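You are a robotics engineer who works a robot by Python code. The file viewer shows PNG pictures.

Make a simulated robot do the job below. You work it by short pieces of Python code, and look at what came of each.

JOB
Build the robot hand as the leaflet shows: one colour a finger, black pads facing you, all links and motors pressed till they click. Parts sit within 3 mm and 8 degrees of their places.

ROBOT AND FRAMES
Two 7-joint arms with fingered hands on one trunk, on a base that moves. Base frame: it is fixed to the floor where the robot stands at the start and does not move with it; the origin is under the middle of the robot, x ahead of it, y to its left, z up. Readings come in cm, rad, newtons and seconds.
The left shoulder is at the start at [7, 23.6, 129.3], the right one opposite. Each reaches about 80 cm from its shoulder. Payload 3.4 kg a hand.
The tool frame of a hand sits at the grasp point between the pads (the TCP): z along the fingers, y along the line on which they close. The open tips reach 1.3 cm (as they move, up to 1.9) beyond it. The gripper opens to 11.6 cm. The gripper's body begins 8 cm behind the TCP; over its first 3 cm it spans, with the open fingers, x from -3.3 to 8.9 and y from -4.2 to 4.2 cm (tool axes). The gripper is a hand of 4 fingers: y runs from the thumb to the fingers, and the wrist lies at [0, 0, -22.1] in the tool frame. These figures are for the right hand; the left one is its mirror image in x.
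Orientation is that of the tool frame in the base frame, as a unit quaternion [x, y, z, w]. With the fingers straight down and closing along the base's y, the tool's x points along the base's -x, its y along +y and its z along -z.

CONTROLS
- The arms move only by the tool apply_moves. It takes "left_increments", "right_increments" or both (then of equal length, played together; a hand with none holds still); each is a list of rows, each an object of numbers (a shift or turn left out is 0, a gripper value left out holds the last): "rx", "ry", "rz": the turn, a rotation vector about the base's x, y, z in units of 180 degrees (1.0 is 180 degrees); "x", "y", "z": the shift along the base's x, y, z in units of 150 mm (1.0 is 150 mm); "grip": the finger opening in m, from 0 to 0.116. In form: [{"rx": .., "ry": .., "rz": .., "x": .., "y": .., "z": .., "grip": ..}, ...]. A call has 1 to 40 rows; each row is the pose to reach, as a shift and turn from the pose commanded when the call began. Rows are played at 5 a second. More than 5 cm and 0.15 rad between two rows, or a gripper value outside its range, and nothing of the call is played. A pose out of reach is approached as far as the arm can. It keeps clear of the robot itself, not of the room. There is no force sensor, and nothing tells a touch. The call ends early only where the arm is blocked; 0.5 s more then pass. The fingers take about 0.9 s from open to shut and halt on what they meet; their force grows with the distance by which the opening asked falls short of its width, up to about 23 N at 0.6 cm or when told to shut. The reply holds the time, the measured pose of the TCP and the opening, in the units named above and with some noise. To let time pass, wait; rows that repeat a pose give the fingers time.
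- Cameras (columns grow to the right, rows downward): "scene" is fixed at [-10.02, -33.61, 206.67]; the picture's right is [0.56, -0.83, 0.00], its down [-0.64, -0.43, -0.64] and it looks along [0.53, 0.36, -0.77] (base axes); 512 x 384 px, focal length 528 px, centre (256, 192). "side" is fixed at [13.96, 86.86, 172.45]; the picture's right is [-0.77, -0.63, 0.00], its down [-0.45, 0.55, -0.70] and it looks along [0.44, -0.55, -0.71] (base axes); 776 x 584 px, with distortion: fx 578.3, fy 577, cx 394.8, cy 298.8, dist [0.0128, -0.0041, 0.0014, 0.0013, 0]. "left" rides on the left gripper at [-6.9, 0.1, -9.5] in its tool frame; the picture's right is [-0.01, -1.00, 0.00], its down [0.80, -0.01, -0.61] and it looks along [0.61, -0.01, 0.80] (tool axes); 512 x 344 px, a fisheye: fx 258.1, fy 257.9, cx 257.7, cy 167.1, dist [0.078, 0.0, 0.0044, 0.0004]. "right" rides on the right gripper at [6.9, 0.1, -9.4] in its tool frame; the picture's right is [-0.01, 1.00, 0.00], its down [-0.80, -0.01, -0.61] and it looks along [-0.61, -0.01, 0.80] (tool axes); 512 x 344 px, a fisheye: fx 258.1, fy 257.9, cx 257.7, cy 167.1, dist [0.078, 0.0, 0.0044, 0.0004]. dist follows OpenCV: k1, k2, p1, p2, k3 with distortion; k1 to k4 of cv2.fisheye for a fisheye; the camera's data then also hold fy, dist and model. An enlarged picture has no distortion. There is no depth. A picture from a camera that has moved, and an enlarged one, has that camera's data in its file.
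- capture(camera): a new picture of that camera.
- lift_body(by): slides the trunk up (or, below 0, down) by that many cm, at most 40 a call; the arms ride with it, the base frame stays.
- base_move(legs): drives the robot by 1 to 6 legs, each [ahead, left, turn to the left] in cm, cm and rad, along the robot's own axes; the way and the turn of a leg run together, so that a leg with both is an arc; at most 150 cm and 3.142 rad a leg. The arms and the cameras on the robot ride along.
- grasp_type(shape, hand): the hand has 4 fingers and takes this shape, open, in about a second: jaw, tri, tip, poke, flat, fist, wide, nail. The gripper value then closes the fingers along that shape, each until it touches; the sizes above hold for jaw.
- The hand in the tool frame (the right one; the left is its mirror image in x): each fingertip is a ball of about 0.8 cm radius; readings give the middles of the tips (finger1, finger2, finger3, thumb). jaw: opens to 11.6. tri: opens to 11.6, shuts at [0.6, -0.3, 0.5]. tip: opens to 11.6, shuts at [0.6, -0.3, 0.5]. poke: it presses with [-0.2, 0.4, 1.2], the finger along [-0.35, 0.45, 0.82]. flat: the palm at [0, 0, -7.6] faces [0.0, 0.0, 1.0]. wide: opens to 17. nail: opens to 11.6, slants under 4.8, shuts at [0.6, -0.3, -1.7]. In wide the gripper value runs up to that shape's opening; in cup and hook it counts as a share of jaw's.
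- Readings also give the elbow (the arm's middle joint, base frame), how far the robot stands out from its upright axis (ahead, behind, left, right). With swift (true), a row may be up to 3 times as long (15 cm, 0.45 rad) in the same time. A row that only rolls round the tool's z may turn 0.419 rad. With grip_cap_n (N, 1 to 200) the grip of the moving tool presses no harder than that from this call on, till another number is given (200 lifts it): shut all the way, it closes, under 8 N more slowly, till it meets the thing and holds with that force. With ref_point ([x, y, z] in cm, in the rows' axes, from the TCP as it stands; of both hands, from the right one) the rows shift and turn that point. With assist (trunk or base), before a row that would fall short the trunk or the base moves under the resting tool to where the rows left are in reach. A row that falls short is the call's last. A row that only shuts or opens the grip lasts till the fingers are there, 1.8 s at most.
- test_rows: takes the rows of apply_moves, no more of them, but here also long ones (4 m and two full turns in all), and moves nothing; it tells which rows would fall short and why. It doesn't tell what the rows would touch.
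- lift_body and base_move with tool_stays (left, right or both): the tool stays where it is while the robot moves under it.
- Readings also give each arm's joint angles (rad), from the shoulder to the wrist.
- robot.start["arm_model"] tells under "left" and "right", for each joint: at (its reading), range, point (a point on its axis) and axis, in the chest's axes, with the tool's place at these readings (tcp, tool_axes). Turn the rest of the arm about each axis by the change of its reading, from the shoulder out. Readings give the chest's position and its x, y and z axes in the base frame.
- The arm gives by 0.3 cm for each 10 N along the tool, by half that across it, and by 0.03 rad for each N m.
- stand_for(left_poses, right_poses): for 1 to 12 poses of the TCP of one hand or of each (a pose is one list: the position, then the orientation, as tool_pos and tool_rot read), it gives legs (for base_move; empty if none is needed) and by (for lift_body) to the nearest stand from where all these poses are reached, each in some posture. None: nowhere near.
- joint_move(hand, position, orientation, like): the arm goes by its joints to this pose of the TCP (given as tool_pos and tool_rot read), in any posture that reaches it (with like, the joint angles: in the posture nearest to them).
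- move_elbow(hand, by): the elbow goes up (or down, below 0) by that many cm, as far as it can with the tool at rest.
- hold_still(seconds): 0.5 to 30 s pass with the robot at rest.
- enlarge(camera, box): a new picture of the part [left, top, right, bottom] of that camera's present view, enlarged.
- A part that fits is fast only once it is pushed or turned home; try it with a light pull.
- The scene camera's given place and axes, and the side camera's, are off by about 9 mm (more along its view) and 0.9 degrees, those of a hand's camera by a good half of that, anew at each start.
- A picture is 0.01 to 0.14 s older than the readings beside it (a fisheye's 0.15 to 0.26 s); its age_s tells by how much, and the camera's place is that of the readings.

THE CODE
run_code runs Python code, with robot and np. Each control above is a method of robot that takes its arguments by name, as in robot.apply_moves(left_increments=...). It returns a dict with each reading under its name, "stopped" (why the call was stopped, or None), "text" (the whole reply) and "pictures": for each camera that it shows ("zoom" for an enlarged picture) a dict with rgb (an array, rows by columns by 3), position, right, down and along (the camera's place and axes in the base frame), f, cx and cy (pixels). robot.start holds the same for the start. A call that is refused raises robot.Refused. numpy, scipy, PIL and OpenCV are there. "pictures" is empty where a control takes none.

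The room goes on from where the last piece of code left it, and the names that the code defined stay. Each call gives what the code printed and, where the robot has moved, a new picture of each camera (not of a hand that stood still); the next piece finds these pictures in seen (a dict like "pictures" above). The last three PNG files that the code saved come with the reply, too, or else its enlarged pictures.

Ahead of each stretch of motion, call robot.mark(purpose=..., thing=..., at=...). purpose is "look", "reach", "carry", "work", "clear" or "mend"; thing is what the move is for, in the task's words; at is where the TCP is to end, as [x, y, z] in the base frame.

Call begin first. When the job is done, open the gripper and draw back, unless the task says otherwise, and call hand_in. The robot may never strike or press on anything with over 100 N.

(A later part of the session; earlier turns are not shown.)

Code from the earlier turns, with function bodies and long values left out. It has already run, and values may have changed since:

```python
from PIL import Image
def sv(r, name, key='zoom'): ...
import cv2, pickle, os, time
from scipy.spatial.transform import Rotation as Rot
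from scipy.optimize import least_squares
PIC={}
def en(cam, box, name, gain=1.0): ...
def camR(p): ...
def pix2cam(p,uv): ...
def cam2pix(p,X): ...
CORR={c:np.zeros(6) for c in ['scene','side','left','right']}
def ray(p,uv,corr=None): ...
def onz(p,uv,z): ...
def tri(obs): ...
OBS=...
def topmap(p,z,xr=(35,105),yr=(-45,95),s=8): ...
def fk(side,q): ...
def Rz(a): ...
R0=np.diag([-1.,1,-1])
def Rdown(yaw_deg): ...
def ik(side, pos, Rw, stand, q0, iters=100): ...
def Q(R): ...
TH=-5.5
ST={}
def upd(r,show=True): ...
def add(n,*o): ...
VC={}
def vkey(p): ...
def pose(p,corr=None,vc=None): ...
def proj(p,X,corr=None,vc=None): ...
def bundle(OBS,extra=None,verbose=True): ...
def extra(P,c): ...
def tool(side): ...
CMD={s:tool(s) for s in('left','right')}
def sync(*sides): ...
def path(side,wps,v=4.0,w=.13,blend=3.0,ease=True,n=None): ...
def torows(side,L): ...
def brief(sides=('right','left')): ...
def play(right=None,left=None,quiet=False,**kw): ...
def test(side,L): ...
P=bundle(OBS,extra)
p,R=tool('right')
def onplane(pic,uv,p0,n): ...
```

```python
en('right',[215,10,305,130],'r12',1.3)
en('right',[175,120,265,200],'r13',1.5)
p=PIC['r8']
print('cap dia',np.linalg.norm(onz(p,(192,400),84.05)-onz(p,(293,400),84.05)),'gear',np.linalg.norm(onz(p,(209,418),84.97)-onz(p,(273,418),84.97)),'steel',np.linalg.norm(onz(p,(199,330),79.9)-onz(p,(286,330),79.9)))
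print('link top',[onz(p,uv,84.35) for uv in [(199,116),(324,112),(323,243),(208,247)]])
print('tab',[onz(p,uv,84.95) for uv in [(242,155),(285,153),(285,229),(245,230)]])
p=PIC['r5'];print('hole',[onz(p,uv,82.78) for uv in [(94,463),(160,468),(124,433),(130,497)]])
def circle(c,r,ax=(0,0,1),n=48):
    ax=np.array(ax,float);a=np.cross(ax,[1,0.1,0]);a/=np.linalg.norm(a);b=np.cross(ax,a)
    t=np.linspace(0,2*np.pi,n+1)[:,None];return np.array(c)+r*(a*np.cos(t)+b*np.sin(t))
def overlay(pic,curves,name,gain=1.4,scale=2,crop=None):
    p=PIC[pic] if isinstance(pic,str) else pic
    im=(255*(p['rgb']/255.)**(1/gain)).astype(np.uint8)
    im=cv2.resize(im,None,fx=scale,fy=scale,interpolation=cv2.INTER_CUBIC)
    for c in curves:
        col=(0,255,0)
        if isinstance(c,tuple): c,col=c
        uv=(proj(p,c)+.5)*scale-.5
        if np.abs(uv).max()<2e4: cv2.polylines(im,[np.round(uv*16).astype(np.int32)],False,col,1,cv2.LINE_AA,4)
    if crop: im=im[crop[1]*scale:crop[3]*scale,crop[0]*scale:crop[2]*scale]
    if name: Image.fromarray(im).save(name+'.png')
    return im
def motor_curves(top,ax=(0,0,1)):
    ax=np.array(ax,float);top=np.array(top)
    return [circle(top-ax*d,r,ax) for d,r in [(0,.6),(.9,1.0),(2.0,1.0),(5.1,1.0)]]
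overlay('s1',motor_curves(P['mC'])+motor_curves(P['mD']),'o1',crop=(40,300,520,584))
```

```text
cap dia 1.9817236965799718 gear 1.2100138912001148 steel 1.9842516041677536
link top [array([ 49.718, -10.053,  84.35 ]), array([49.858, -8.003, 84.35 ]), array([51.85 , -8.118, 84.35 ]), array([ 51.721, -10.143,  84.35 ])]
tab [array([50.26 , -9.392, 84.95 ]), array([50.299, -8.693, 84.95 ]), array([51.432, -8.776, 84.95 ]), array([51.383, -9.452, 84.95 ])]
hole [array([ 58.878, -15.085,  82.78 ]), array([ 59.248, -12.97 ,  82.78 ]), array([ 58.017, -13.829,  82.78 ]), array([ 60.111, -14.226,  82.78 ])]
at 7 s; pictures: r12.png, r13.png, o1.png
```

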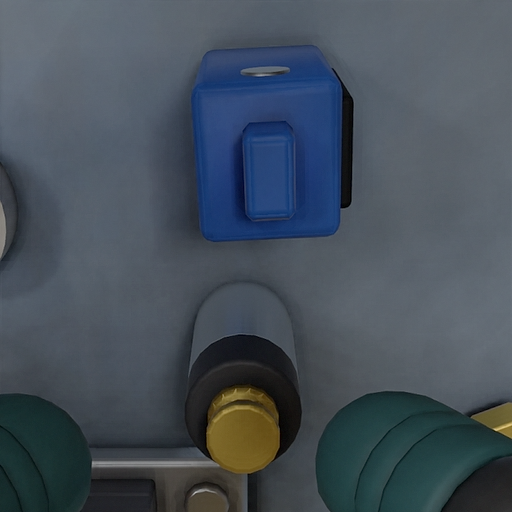

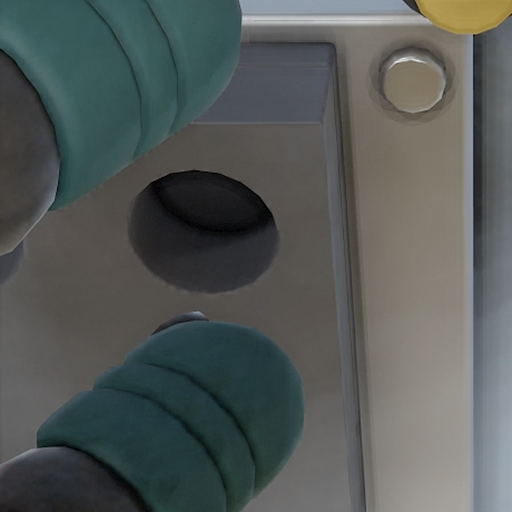

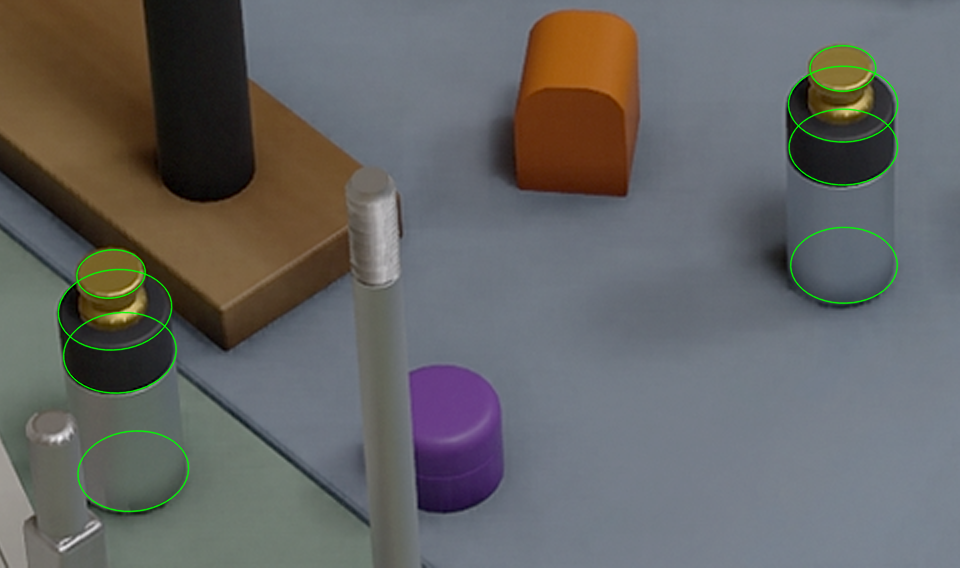

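```python
PINCH={'right':np.array([1.88,0,.45]),'left':np.array([-1.88,0,.45])}
def Rg(side,yaw,tilt):
    R=Rz(np.radians(yaw))@Rot.from_rotvec([0,-np.radians(tilt),0]).as_matrix()@R0
    return R if side=='right' else R@Rz(np.pi)
def W(side,pt,yaw,tilt,g=None,v=None,ref=None):
    R=Rg(side,yaw,tilt); return (np.array(pt,float)-R@(PINCH[side] if ref is None else ref),R,g,v)
def pinch(side):
    p,R=tool(side); T=np.array(ST[side+'_fingertips']); return p+R@((T[0]+T[3])/2)
L=path('right',[W('right',[54.62,-9.83,87.3],15,20,.031)],v=2,w=.1)
r=play(right=L); print(pinch('right'))
en('right',[200,40,320,160],'r14',1.3)
en('right',[100,60,330,260],'r15',1.3)
```

```text
>> ["right joints allow a turn about the tool's z of: [4.538, -3.491]"]
right pos [56.15 -9.35 88.49] err [-0.03  0.06  0.12] roterr deg [-0.08 -0.    0.04] w 3.06 
   tips [[1.88, 2.31, 0.31], [-1.95, 2.27, 0.35], [-1.88, -2.29, 0.35], [1.88, -2.29, 0.49]] 
   q [1.115, 0.607, -1.817, 2.054, 0.637, -1.222, -0.251] elbow [43.23, -40.38, 118.29]
t 9.0 base [18.51, -0.92, -0.093] chest [18.79, -0.72, 129.27] stopped None
[54.573 -9.765 87.472]
at 9 s; pictures: scene, right, side, r14.png, r15.png
```

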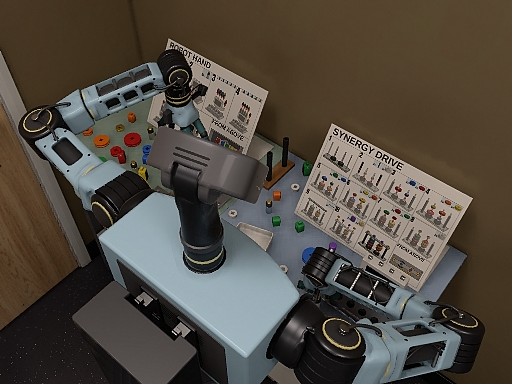

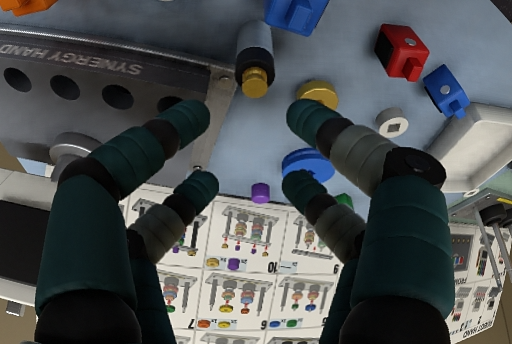

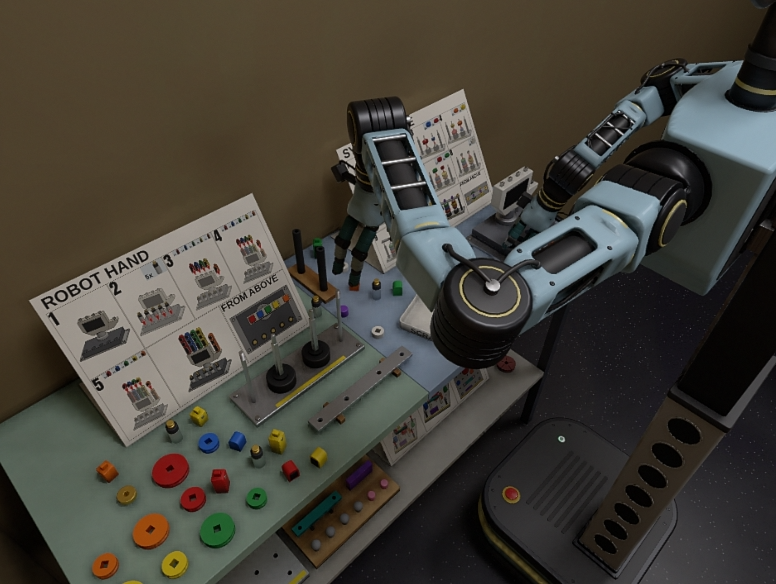

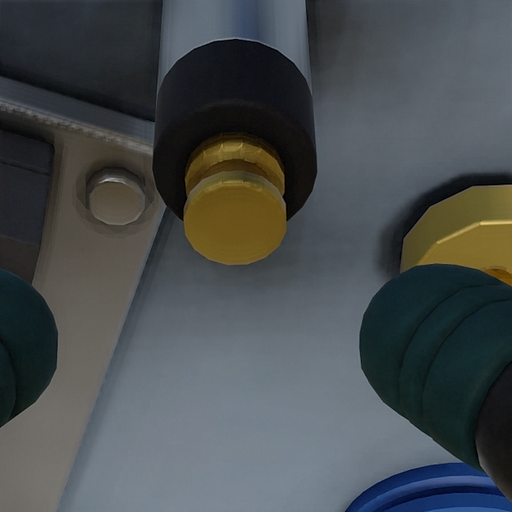

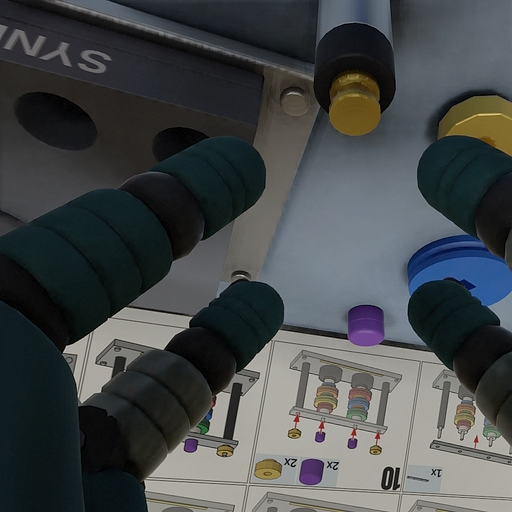

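```python
def sphere_outline(p,c,r):
    R,t=pose(p); d=np.array(c)-t; D=np.linalg.norm(d); n=d/D
    return circle(t+n*(D-r*r/D),r*np.sqrt(1-(r/D)**2),n)
def tipsw(side):
    p,R=tool(side); return p+np.array(ST[side+'_fingertips'])@R.T
q=en('right',[140,70,370,250],'r16',1.5)
p,R=tool('right')
print(R.T@(q['position']-p), camR(q)@R)
overlay('r16',[sphere_outline(q,c,.8) for c in tipsw('right')]+motor_curves(P['mE']),'o1',gain=1.8)
overlay('r14',motor_curves(P['mE'])+[circle(P['boltFL'],.4)],'o2',gain=1.6)
```

```text
[ 7.113  0.041 -9.279] [[-0.011  1.     0.   ]
 [-0.794 -0.009 -0.607]
 [-0.607 -0.007  0.794]]
at 9 s; pictures: r16.png, o1.png, o2.png
```

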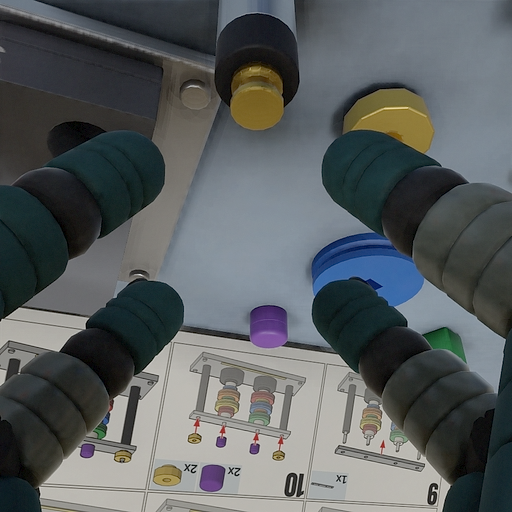

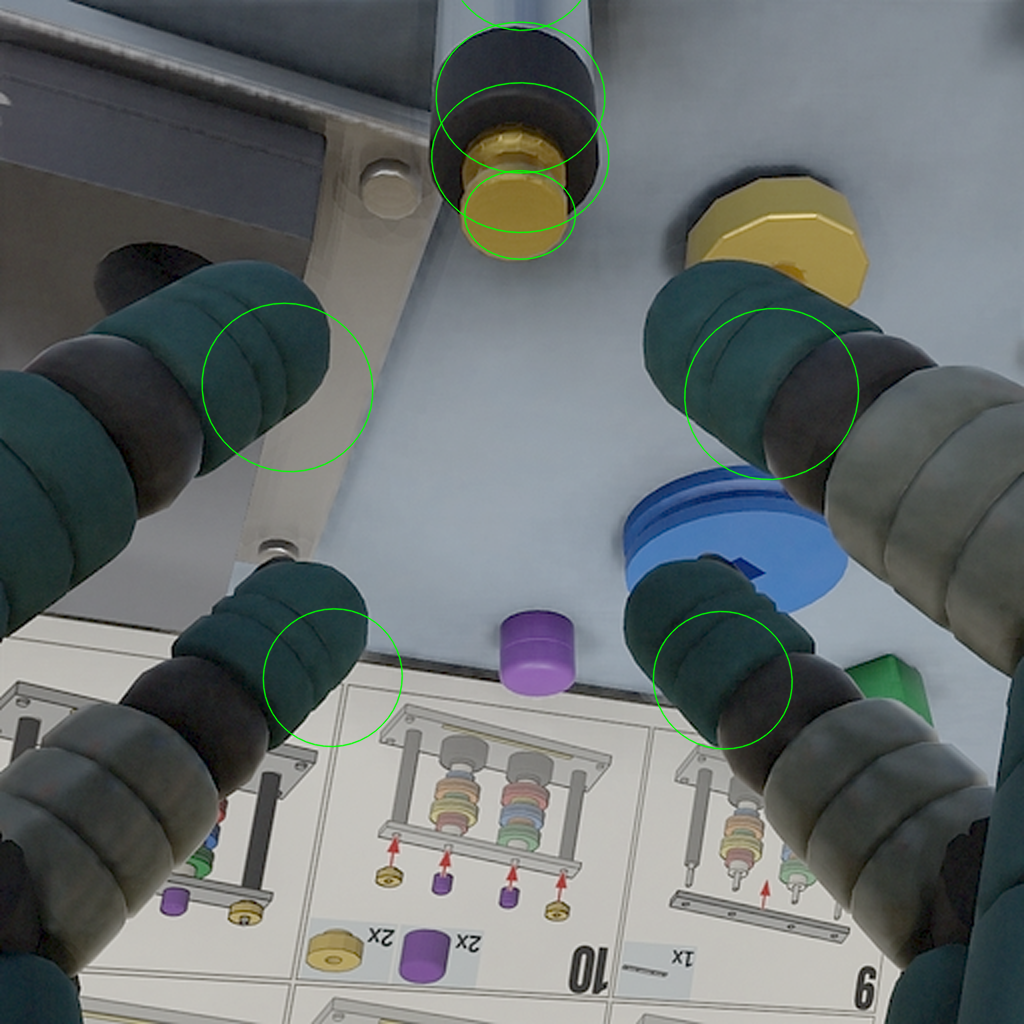

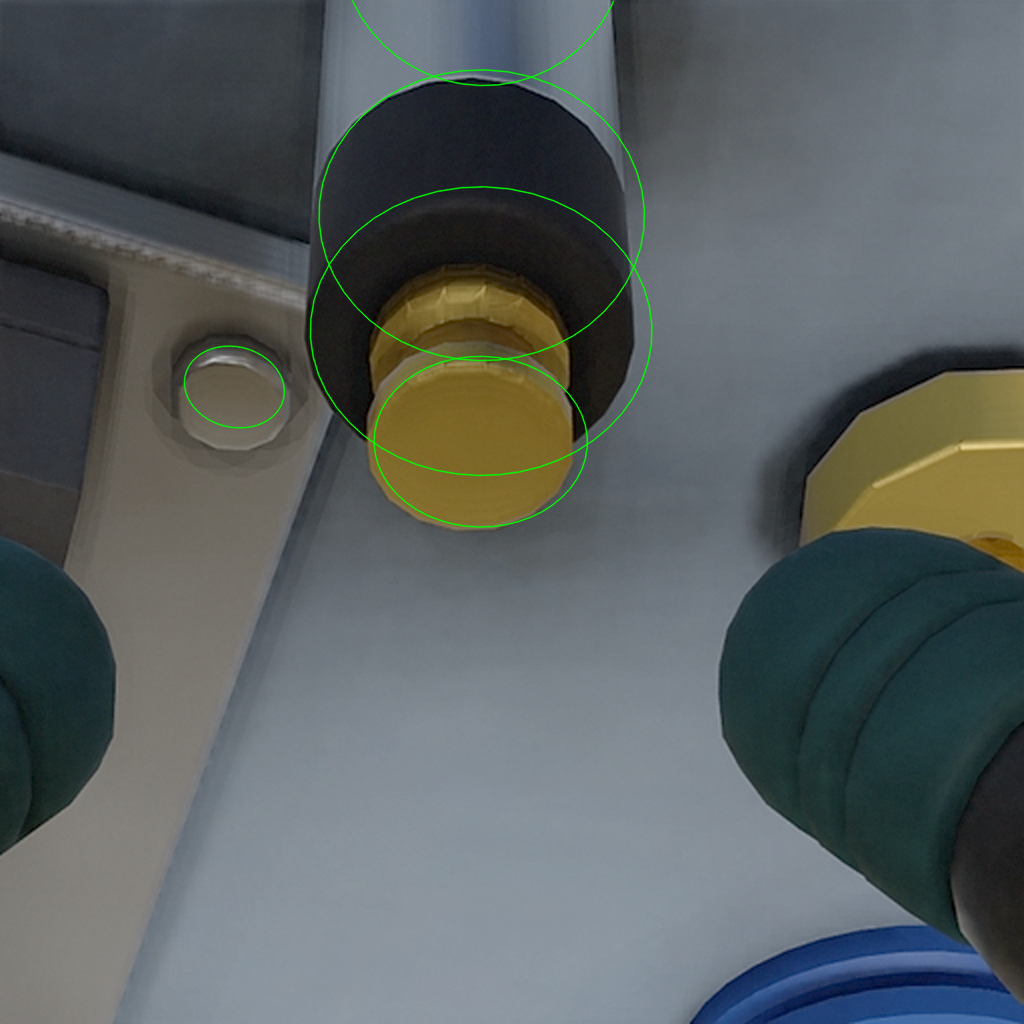

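```python
for i in range(4):
    r=robot.capture(camera='right')
    print([k for k in r if k!='pictures'] if i==0 else '', r['text'][:300])
    q=r['pictures']['right']; print(q['position'],np.array(q['right']),q['down'])
r=robot.test_rows(right_increments=[{'x':0}]); print(r.keys(), r['text'])
print(ST['right_tool_pos'],ST['right_tool_rot'],PIC['right']['position'])
```

```text
['stopped', 'text', 'taken'] taken
[ 46.62 -11.86  94.78] [-0.249  0.969  0.002] [0.523 0.132 0.842]
 taken
[ 46.62 -11.86  94.78] [-0.249  0.969  0.002] [0.523 0.132 0.842]
 taken
[ 46.62 -11.86  94.78] [-0.249  0.969  0.002] [0.523 0.132 0.842]
 taken
[ 46.62 -11.86  94.78] [-0.249  0.969  0.002] [0.523 0.132 0.842]
dict_keys(['stopped', 'text', 'every row is in reach', 'right fingertips at the last pose, as now bent (base frame)', 'pictures']) every row is in reach
right fingertips at the last pose, as now bent (base frame): [[53.9, -7.7, 87.4], [57.4, -6.7, 88.7], [58.5, -11.2, 88.7], [55.1, -12.1, 87.3]]
[56.15, -9.35, 88.49] [-0.129, 0.976, 0.022, 0.172] [ 27.82   2.24 121.42]
at 9 s; pictures: scene, side
```

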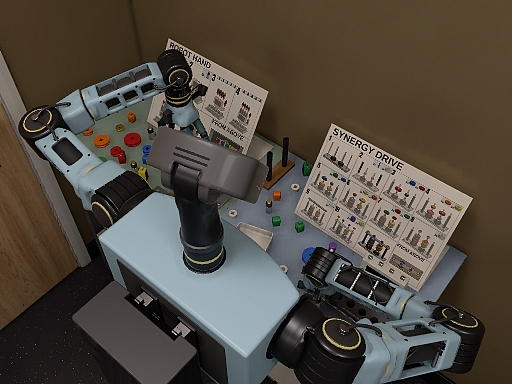

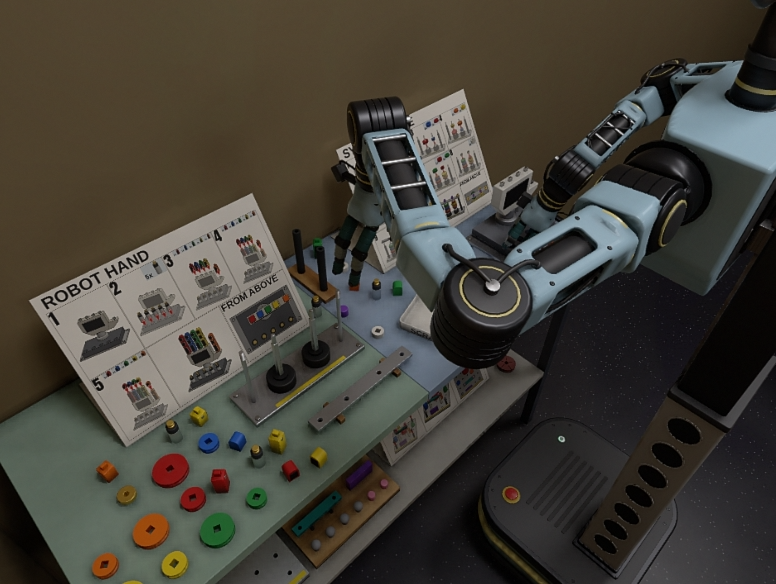

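```python
r=upd(robot.hold_still(seconds=.5),False); brief(('right',))
q=robot.capture(camera='right')['pictures']['right']; p,R=tool('right'); print(q['position'], R.T@(q['position']-p)); print(camR(q)@R)
for k in ['r8','r12','r14']: print(PIC[k]['position'])
print(repr(q['position']), [float(x) for x in q['right']],[float(x) for x in q['down']])
for k in ['r8','r12']:
    print(k, Rdown(TH).T@(PIC[k]['position']-np.array({'r8':[53.96,-9.73,95.12],'r12':[54.5,-9.9,90.63]}[k])))
```

```text
right pos [56.15 -9.36 88.52] err [-0.03  0.05  0.15] roterr deg [-0.05 -0.11 -0.07] w 3.06 
   tips [[1.88, 2.31, 0.31], [-1.95, 2.27, 0.35], [-1.88, -2.29, 0.35], [1.88, -2.29, 0.49]] 
   q [1.117, 0.607, -1.817, 2.054, 0.635, -1.223, -0.251] elbow [43.23, -40.38, 118.29]
t 9.5 base [18.51, -0.92, -0.093] chest [18.78, -0.74, 129.27] stopped None
[ 46.61 -11.87  94.8 ] [ 7.107  0.024 -9.287]
[[-0.008  1.     0.001]
 [-0.795 -0.006 -0.606]
 [-0.606 -0.005  0.795]]
[ 47.24  -8.98 104.45]
[ 47.62  -8.96 100.04]
[ 46.62 -11.86  94.78]
array([ 46.61, -11.87,  94.8 ]) [-0.25, 0.9683, 0.001] [0.5216, 0.1337, 0.8426]
r8 [ 6.761  0.102 -9.33 ]
r12 [ 6.938  0.276 -9.41 ]
at 10 s; pictures: scene, side
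```

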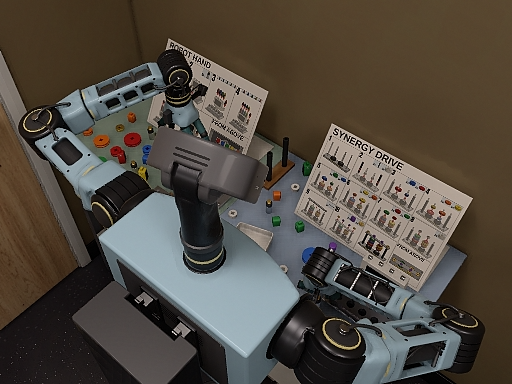

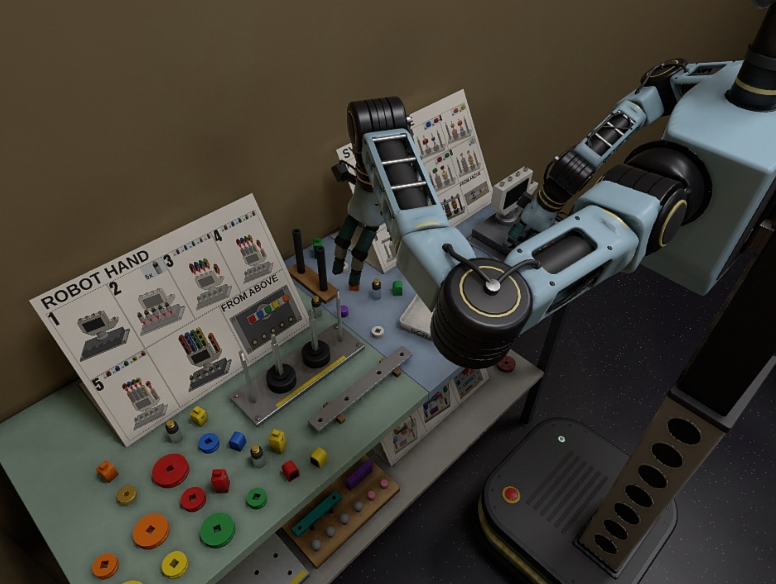

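```python
from scipy.ndimage import map_coordinates, gaussian_filter
def prep(p):
    if 'g' not in p:
        p['g']=gaussian_filter((p['rgb']/255.+.01)**.55,(1,1,0))
    return p['g']
def search(p,uv,nrm,rad):
    g=prep(p); s=np.arange(-rad-1,rad+1.01,.5); tg=np.c_[-nrm[:,1],nrm[:,0]]
    prof=0
    for o in(-2,0,2):
        xy=uv[:,None,:]+nrm[:,None,:]*s[None,:,None]+o*tg[:,None,:]
        prof=prof+np.stack([map_coordinates(g[...,c],[xy[...,1],xy[...,0]],order=1,mode='nearest') for c in range(3)],-1)/3
    d=np.linalg.norm(prof[:,2:]-prof[:,:-2],axis=-1); ss=s[1:-1]
    pk=np.zeros_like(d,bool); pk[:,1:-1]=(d[:,1:-1]>=d[:,2:])&(d[:,1:-1]>=d[:,:-2])
    sc=np.sqrt(d)*np.exp(-.5*(ss/(rad*.9))**2)*pk
    i=np.clip(sc.argmax(1),1,len(ss)-2); k=np.arange(len(uv))
    a,b,c=d[k,i-1],d[k,i],d[k,i+1]
    off=ss[i]+.5*np.clip(.5*(a-c)/np.minimum(a-2*b+c,-1e-9),-1,1)
    H,Wd=g.shape[:2]; e=uv+nrm*off[:,None]
    ok=(e[:,0]>3)&(e[:,0]<Wd-4)&(e[:,1]>3)&(e[:,1]<H-4)&(sc.max(1)>0)
    return e,np.clip((b-.004)/.02,0,1)*ok
def efit(model,x0,sig,rads=(20,12,6,4,3),xp=None,verbose=True,px=1.0):
    """model(x)-> list of (pic, uv Nx2, normal Nx2, valid N); N fixed"""
    x=np.array(x0,float); xp=x.copy() if xp is None else np.array(xp,float); sig=np.array(sig,float)
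    for rad in rads:
        M=model(x); E=[]
        for p,uv,n,ok in M:
            e,w=search(p,uv,n,rad); E.append((e,n,w*ok))
        c=max(px,rad/4)
        def res(x): return np.concatenate([((uv-e)*n).sum(1) for (p,uv,_,_),(e,n,w) in zip(model(x),E)])
        w0=np.concatenate([w for _,_,w in E])
        r0=res(x); J=np.stack([(res(x+np.eye(len(x))[i]*sig[i]*1e-3)-r0)/1e-3 for i in range(len(x))],1)
        d=np.zeros(len(x))
        for it in range(12):
            r=r0+J@d; cc=c*(3 if it<3 else 1); w=w0/(1+(r/cc)**2)/(c*c)*.25
            Hs=J.T@(J*w[:,None])+np.eye(len(x))
            d=np.linalg.solve(Hs,-J.T@(w*r0)-(x-xp)/sig)
        x=x+d*sig
    r=res(x); inl=(np.abs(r)<2*px)&(w0>.2)
    sd=np.sqrt(np.diag(np.linalg.inv(Hs)))*sig
    if verbose: print('fit n',int((w0>.2).sum()),'inl',int(inl.sum()),'rms',round(float(np.sqrt((r[inl]**2).mean())),2),'x',x,'sd',sd)
    global LASTE; LASTE=(E,model(x),sd)
    return x
def pn(p,X,T,Rt):
    R,t=Rt; a=cam2pix(p,(X-t)@R.T); b=cam2pix(p,(X+.01*T-t)@R.T); d=b-a; d/=np.linalg.norm(d,axis=1)[:,None]+1e-12
    return a,np.c_[-d[:,1],d[:,0]]
def showfit(name,gain=1.6,scale=2,idx=None):
    E,M,_=LASTE; ims={}
    for (e,n,w),(p,uv,_,ok) in zip(E,M):
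        if id(p) not in ims: ims[id(p)]=cv2.resize((255*(p['rgb']/255.)**(1/gain)).astype(np.uint8),None,fx=scale,fy=scale,interpolation=cv2.INTER_CUBIC)
        im=ims[id(p)]
        for a,b,ww,o,nn in zip(uv,e,w,ok,n):
            if not o or np.abs(a).max()>3000: continue
            good=ww>.2 and abs((a-b)@nn)<2
            cv2.circle(im,tuple(np.round(((a+.5)*scale-.5)*16).astype(int)),int(1.2*16),(0,255,0) if good else (255,0,255),-1,cv2.LINE_AA,4)
    L=list(ims.values())
    if idx is not None: L=[L[i] for i in idx]
    h=max(i.shape[0] for i in L)
    Image.fromarray(np.hstack([np.pad(i,((0,h-i.shape[0]),(0,0),(0,0))) for i in L])).save(name+'.png')
NOM={'right':(np.array([[-.009,1,0],[-.795,-.007,-.606],[-.606,-.0055,.795]]),np.array([6.92,.12,-9.37])),
     'left':(np.array([[-.009,-1,0],[.795,-.007,-.606],[.606,-.0055,.795]]),np.array([-6.92,.12,-9.45]))}
def camtool(side,c=None):
    c=CORR[side] if c is None else c
    R,t=NOM[side]; u,_,vt=np.linalg.svd(R); R=u@vt
    return Rot.from_rotvec(c[:3]).as_matrix()@R, t+R.T@c[3:]
def tipmodel(p,tips,Rt,r=.8):
    out=[];R,t=Rt
    for c in tips:
        c=np.array(c);d=c-t;D=np.linalg.norm(d);n=d/D
        ax=np.array([0,-np.sign(c[1])*.45,.9]); a=ax-n*(ax@n);a/=np.linalg.norm(a);b=np.cross(n,a)
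        th=np.radians(np.linspace(-80,80,25))[:,None]
        X=t+n*(D-r*r/D)+r*np.sqrt(1-(r/D)**2)*(a*np.cos(th)+b*np.sin(th)); T=-a*np.sin(th)+b*np.cos(th)
        out.append((p,*pn(p,X,T,Rt),np.ones(len(X),bool)))
    return out
TP={'r16':ST['right_fingertips'],'r11':[[1.87,3.03,.49],[-1.91,3.19,.51],[-1.88,-2.93,.53],[1.88,-3.01,.52]]}
def m(x): return sum([tipmodel(PIC[k],v,camtool('right',x[:6]),x[6]) for k,v in TP.items()],[])
x0=np.r_[CORR['right'][:3],.4,.2,.5,.8]
x=efit(m,x0,[.004]*3+[.5]*3+[.03],rads=(25,15,8,5,4),px=2)
showfit('o1',scale=1)
```

```text
fit n 190 inl 188 rms 1.72 x [ 0.009 -0.002  0.     0.332  0.027  0.473  0.76 ] sd [0.004 0.004 0.003 0.045 0.051 0.067 0.012]
at 10 s; pictures: o1.png
```

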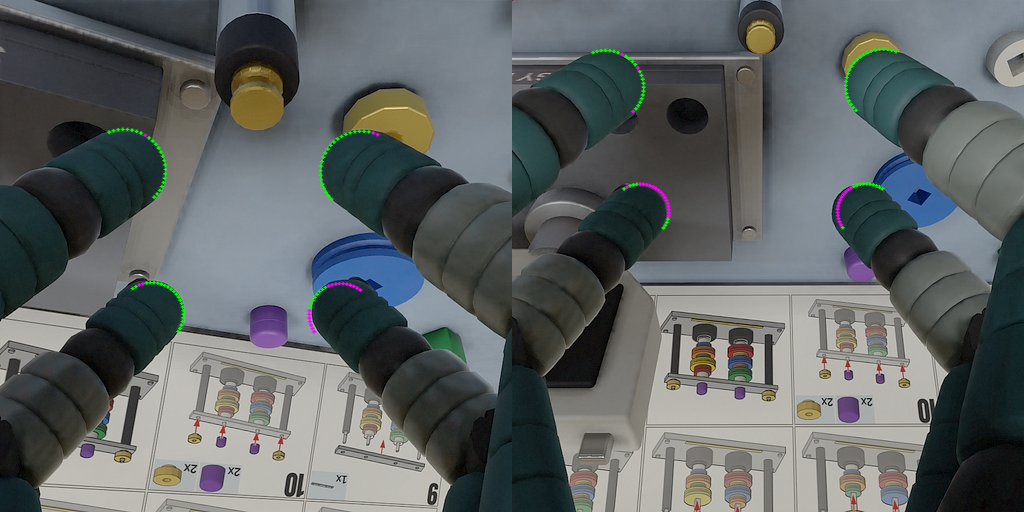

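```python
def nomtips(w,z=.45): 
    y=w/2+.78; return [[1.88,y,z],[-1.88,y,z],[-1.88,-y,z],[1.88,-y,z]]
TP={'r16':nomtips(3.06),'r11':nomtips(4.46)}
xt=efit(m,x,[.004]*3+[.5]*3+[.03],xp=x0,rads=(8,5,4),px=1.5)
PIC['right5']=dict(robot.capture(camera='right')['pictures']['right'],cam='right')
add('mE',('r12',(243,439)),('r14',(235,222)));add('Bprox',('r12',(270,175)));add('boltFL',('r12',(206,499)),('r13',(413,83)),('r14',(117,202)));add('h1',('r13',(204,231)))
add('h2',('r15',(56,121)))
PIC['r14b']=PIC['right5']
en('right',[0,40,150,130],'r17',1.5); en('right',[355,15,485,145],'r18',1.3)
```

```text
fit n 200 inl 196 rms 0.73 x [ 0.009 -0.002  0.003  0.314 -0.009  0.524  0.773] sd [0.004 0.003 0.002 0.042 0.047 0.045 0.008]
at 10 s; pictures: r17.png, r18.png
```

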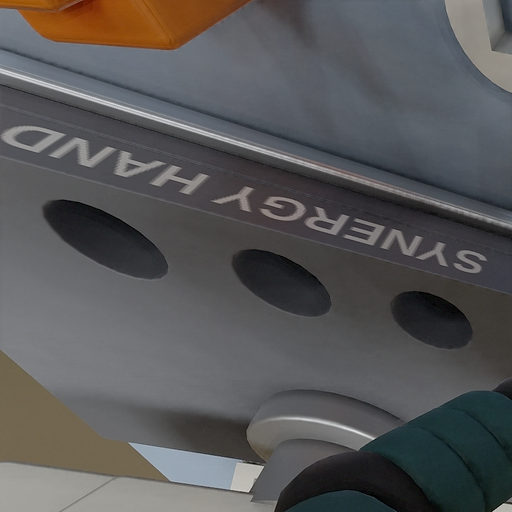

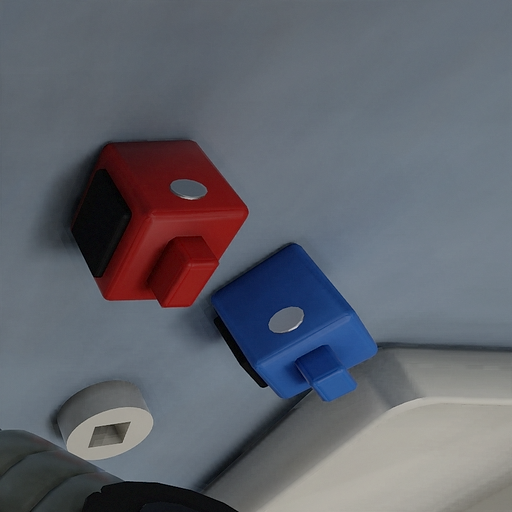

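```python
for k in ['r17','r18','right5']:
    for f in ['position','right','down','along']: PIC[k][f]=PIC['r14'][f]
add('h4',('r17',(107,240)));add('h3',('r17',(283,283)));add('h2',('r17',(432,320)))
add('Rmid',('r18',(190,284)));add('Bmid',('r18',(335,385)));add('wsp2',('r18',(110,434)))
TIPCAL={'right':xt[:6].copy()}
import inspect
def bundle(OBS,extra=None,verbose=True):
    cams=['scene','side','left','right']; names=[n for n in OBS if len(OBS[n])>1]
    views=sorted({vkey(PIC[pn]) for n in names for pn,_ in OBS[n] if PIC[pn]['cam'] in('left','right')})
    nv=len(views); o=24+6*nv
    X0=np.concatenate([CORR[c] for c in cams]+[VC.get(v,np.zeros(6)) for v in views]+[tri(OBS[n])[0] for n in names])
    sig={'scene':np.r_[[0.01]*3,.5,.5,.8],'side':np.r_[[0.01]*3,.5,.5,.8],'left':np.r_[[0.006]*3,.3,.3,.4],'right':np.r_[[0.006]*3,.3,.3,.4]}
    vs=np.r_[[.0015]*3,[.1]*3]
    byp={}
    for i,n in enumerate(names):
        for pn,uv in OBS[n]: byp.setdefault(pn,[]).append((i,uv))
    def f(x):
        corr={c:x[6*i:6*i+6] for i,c in enumerate(cams)}
        vc={v:x[24+6*i:30+6*i] for i,v in enumerate(views)}
        PP=x[o:].reshape(-1,3)
        r=[corr[c]/sig[c] for c in cams]+[vc[v]/vs for v in views]
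        for s,c0 in TIPCAL.items():
            A=camtool(s,corr[s]);B=camtool(s,c0)
            r.append((A[0]@(PINCH[s]*[0,1,1]-A[1])-B[0]@(PINCH[s]*[0,1,1]-B[1]))/[.02,.02,.05])
        for pn,L in byp.items():
            r.append(((proj(PIC[pn],PP[[i for i,_ in L]],corr,vc)-np.array([u for _,u in L]))/1.5).ravel())
        if extra: r.append(np.array(extra(dict(zip(names,PP)),corr)))
        return np.concatenate(r)
    s=least_squares(f,X0,loss='soft_l1',f_scale=2,x_scale='jac',max_nfev=20)
    for i,c in enumerate(cams): CORR[c]=s.x[6*i:6*i+6]
    for i,v in enumerate(views): VC[v]=s.x[24+6*i:30+6*i]
    P=dict(zip(names,s.x[o:].reshape(-1,3)))
    cov=np.linalg.inv(s.jac.T@s.jac); sd=np.sqrt(np.diag(cov))
    for i,c in enumerate(cams): print(c,CORR[c]*np.r_[[1000]*3,1,1,1],'sd',sd[6*i:6*i+6]*np.r_[[1000]*3,1,1,1])
    for v in views: print(v[:4],VC[v]*np.r_[[1000]*3,1,1,1])
    if verbose:
        for i,n in enumerate(names): print(n,P[n],[round(float(np.linalg.norm(proj(PIC[pn],P[n])[0]-uv)),1) for pn,uv in OBS[n]])
    return P
P=bundle(OBS,extra)
def vtool(pic):
    """tool pose from the (refined) camera pose"""
    p=PIC[pic] if isinstance(pic,str) else pic
    R,t=pose(p); Rc,tc=camtool(p['cam']); Rt=R.T@Rc
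    return t-Rt@tc,Rt
for k,m_ in [('right0',[34.83,2.09,112.21]),('r4',[53.33,-2.05,112.17]),('r8',[53.96,-9.73,95.12]),('r12',[54.5,-9.9,90.63]),('r14',[56.15,-9.35,88.5])]: print(k,vtool(k)[0]-m_)
p,R=vtool('r14'); print('pinch',p+R@PINCH['right'])
```

```text
scene [-3.483  0.969  4.919  0.46  -0.653 -0.182] sd [2.684 2.751 2.666 0.407 0.401 0.386]
side [ 3.361 -8.994 17.029 -0.256  0.069 -0.203] sd [2.666 2.596 2.648 0.349 0.348 0.396]
left [ 0.974  3.141  2.427 -0.102  0.175 -0.409] sd [4.912 4.854 4.606 0.216 0.228 0.337]
right [ 2.84  -1.639  2.104  0.31   0.063  0.534] sd [2.489 2.512 2.749 0.035 0.035 0.049]
('left', np.float64(66.23), np.float64(34.61), np.float64(122.1)) [ 0.061  0.19   0.149 -0.011  0.019 -0.023]
('right', np.float64(27.82), np.float64(2.24), np.float64(121.42)) [ 0.336 -0.285 -0.061  0.032  0.061 -0.006]
('right', np.float64(46.42), np.float64(-1.09), np.float64(121.63)) [-0.63   0.057 -0.146 -0.005 -0.039  0.108]
('right', np.float64(46.62), np.float64(-11.86), np.float64(94.78)) [ 0.044 -0.237  0.285  0.052  0.067 -0.028]
('right', np.float64(47.24), np.float64(-8.98), np.float64(104.45)) [ 0.12   0.03   0.306 -0.008 -0.126 -0.009]
('right', np.float64(47.62), np.float64(-8.96), np.float64(100.04)) [ 0.231  0.47  -0.248 -0.101  0.005  0.002]
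mC [74.017 18.225 85.316] [1.0, 0.2, 0.8, 1.4]
mD [80.358 30.582 85.321] [0.5, 0.7]
wsp [86.193 16.319 81.253] [0.1, 0.2, 0.3, 0.1]
post [83.884 24.825 93.197] [0.6, 1.4]
Gmid [73.511  7.031 83.843] [0.7, 1.1, 0.4, 1.0, 1.1, 1.2]
Gprox [93.772 16.742 85.36 ] [1.4, 1.2, 1.3, 1.0]
mA [77.796 68.531 85.324] [0.6, 1.5]
mB [62.863 62.295 85.32 ] [0.7, 0.7, 0.4, 0.2]
Ymid [77.661 63.58  83.845] [0.2, 0.8]
bdisc [72.321 65.632 81.545] [0.3, 1.1, 0.7]
rdisc [73.033 73.092 81.566] [0.4, 0.6, 0.8]
bolt1 [69.423 56.895 81.593] [0.2, 0.8, 0.5]
Yprox [62.506 58.134 85.342] [0.5, 0.8, 0.7]
boltP [ 69.438 -11.744  81.141] [0.7, 2.9, 0.5, 0.8, 0.5, 1.7, 1.7]
h1 [ 59.03  -13.699  83.117] [0.9, 1.0, 0.7, 0.7, 0.6, 0.9, 0.4, 0.4, 1.1]
h2 [ 58.7   -17.302  83.108] [0.6, 0.3, 0.5, 0.4, 0.1, 2.7, 1.6]
h3 [ 58.338 -20.913  83.097] [0.7, 0.9, 1.3, 1.5]
h4 [ 57.97  -24.52   83.096] [0.3, 0.9, 1.1, 0.9]
h5 [ 57.651 -28.129  83.103] [0.7, 0.5, 0.3]
t1 [ 65.924 -16.975  96.176] [1.9, 1.1, 0.2, 2.6, 1.8]
t2 [ 65.618 -20.041  96.185] [0.4, 0.4, 0.7]
t4 [ 65.021 -26.163  96.181] [0.5, 0.4]
t5 [ 64.603 -30.3    90.735] [0.2, 0.1]
mE [54.621 -9.517 85.307] [3.1, 0.6, 0.3, 0.5, 0.8, 0.2, 0.7, 0.3]
Bprox [50.792 -8.762 85.346] [0.3, 0.7, 0.4, 0.3]
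Rmid [52.155 -1.126 83.848] [0.8, 0.4, 0.5, 0.2]
Bmid [53.525  4.547 83.854] [0.4, 1.8, 1.6, 0.2]
wsp2 [58.68   3.45  81.251] [1.3, 0.4, 0.3, 1.4]
nut [58.063 -4.113 81.454] [0.4, 0.7, 1.0]
Oprox [ 51.524 -20.564  85.348] [1.0, 2.1, 2.2]
Rprox [64.153 69.216 85.338] [1.6, 0.5]
t3 [ 65.296 -23.139  96.312] [1.0, 1.3]
boltFL [ 57.969 -10.65   81.276] [0.8, 0.5, 0.7, 0.8, 1.5, 2.6, 6.8, 0.5, 1.7]
right0 [-0.055  0.059 -0.126]
r4 [-0.015  0.178 -0.031]
r8 [ 0.043 -0.017 -0.116]
r12 [-0.031  0.079  0.023]
r14 [-0.113 -0.075 -0.076]
pinch [54.48  -9.841 87.356]
at 10 s; pictures: none, as the robot has not moved
```

```python
ZT=80.22
def rel(side,d,g=None,v=None,dR=None,about=None):
    p,R=CMD[side]; p2=p+np.array(d,float); R2=R
    if dR is not None:
        a=p+R@(PINCH[side] if about is None else about); R2=dR@R; p2=a+dR@(p-a)+np.array(d,float)
    return (p2,R2,g,v)
robot.mark(purpose='reach',thing='motor 1',at=[56.3,-9.1,85.0])
d=np.array([54.62,-9.52,ZT+3.6])-np.array([54.48,-9.841,87.356])
r=play(right=path('right',[rel('right',[d[0],d[1],-1.0]),rel('right',d)],v=1.2))
q=en('right',[190,20,320,150],'r19',1.4)
overlay('r19',motor_curves(P['mE'])+[sphere_outline(q,vtool(q)[0]+vtool(q)[1]@c,.77) for c in nomtips(3.06)],'o1',gain=1.6)
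```

```text
>> ["right joints allow a turn about the tool's z of: [4.538, -3.316]"]
right pos [56.36 -9.17 84.87] err [ 0.04 -0.08  0.04] roterr deg [-0.08 -0.    0.04] w 3.06 
   tips [[1.88, 2.31, 0.31], [-1.95, 2.27, 0.35], [-1.88, -2.29, 0.35], [1.88, -2.29, 0.49]] 
   q [1.054, 0.564, -1.843, 1.944, 0.576, -1.155, -0.251] elbow [43.31, -38.78, 116.44]
t 10.8 base [18.51, -0.92, -0.093] chest [18.79, -0.73, 129.27] stopped None
at 11 s; pictures: scene, right, side, r19.png, o1.png
```

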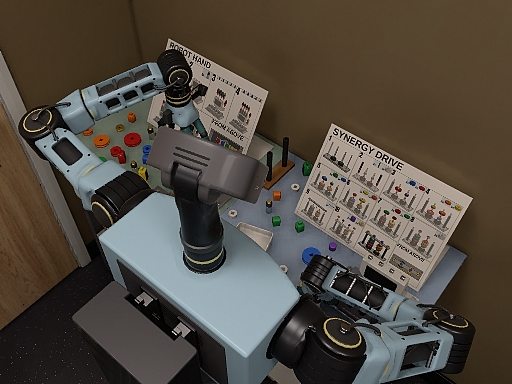

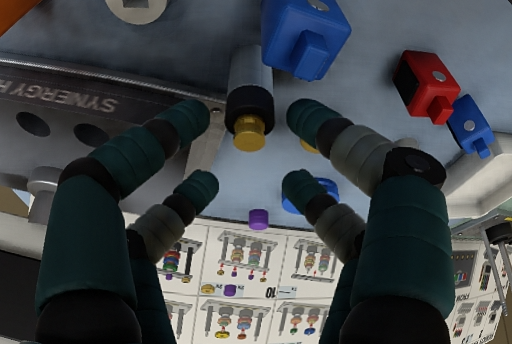

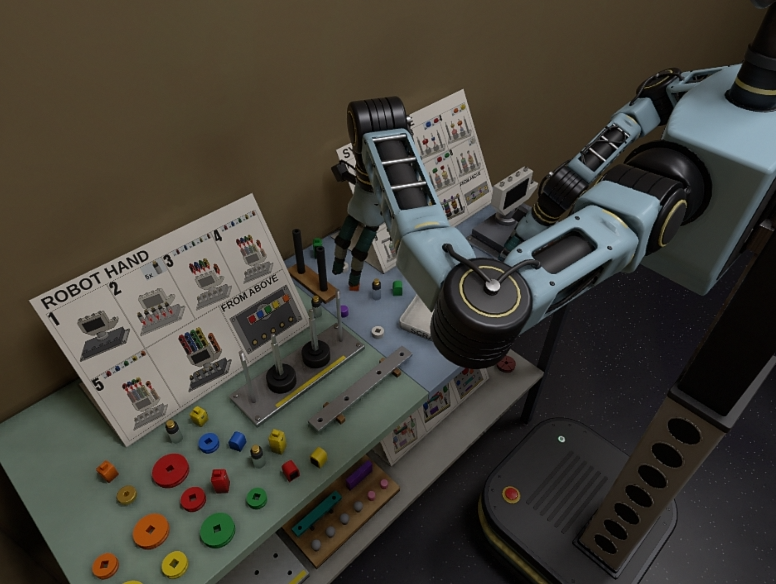

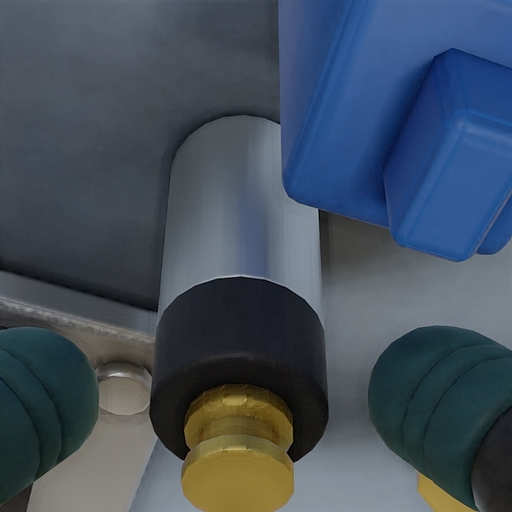

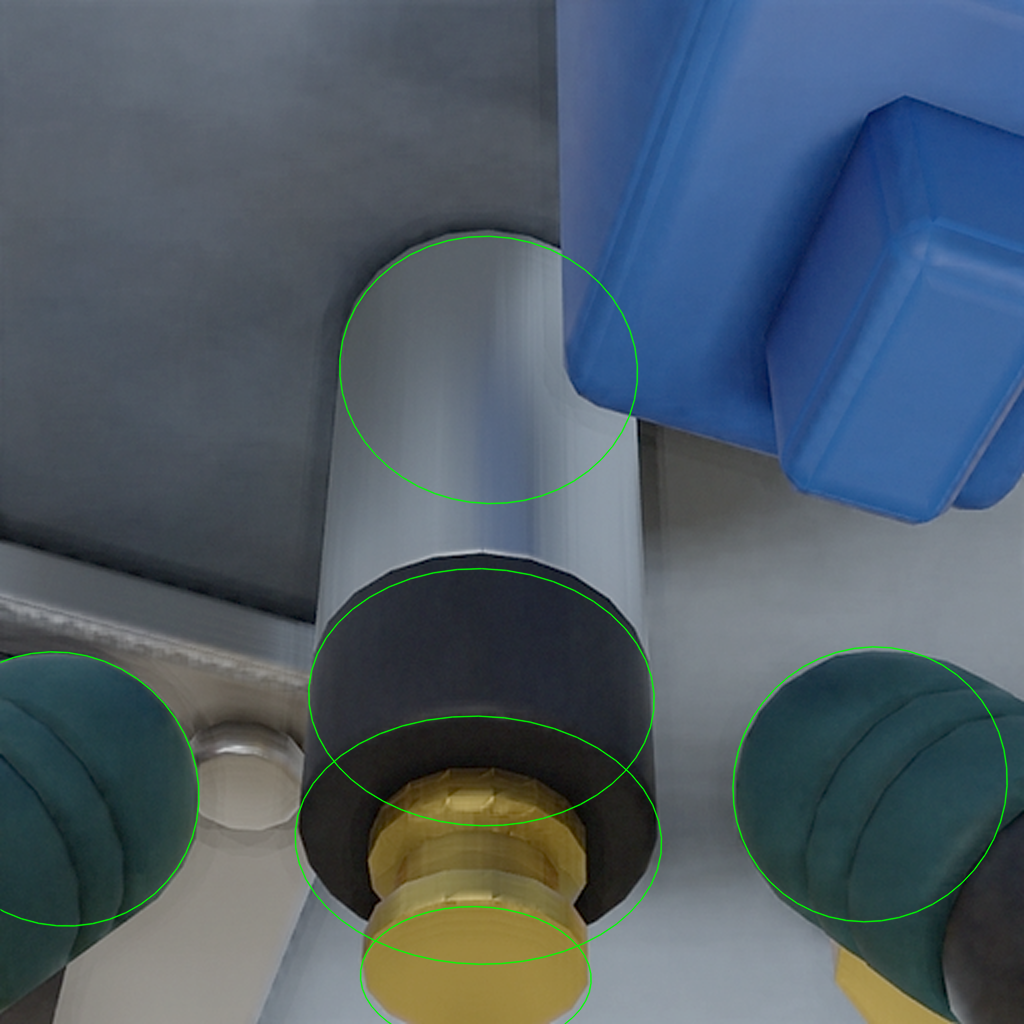

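```python
def grip(side,g,n=1,**kw):
    p,R=CMD[side]; return play(**{side:[(p,R,g)]*n},**kw)
r=grip('right',.012,2)
q=en('right',[190,20,320,160],'r20',1.4)
```

```text
>> ["right joints allow a turn about the tool's z of: [4.538, -3.316]"]
right pos [56.37 -9.17 84.86] err [ 0.05 -0.08  0.03] roterr deg [-0.04 -0.22 -0.07] w 1.49 
   tips [[1.89, 1.58, 0.45], [-1.9, 0.54, 0.01], [-1.93, -0.51, 0.07], [1.92, -1.4, 0.37]] 
   q [1.054, 0.564, -1.843, 1.943, 0.574, -1.155, -0.25] elbow [43.31, -38.78, 116.44]
t 12.4 base [18.51, -0.92, -0.093] chest [18.79, -0.73, 129.27] stopped None
at 12 s; pictures: scene, right, side, r20.png
```

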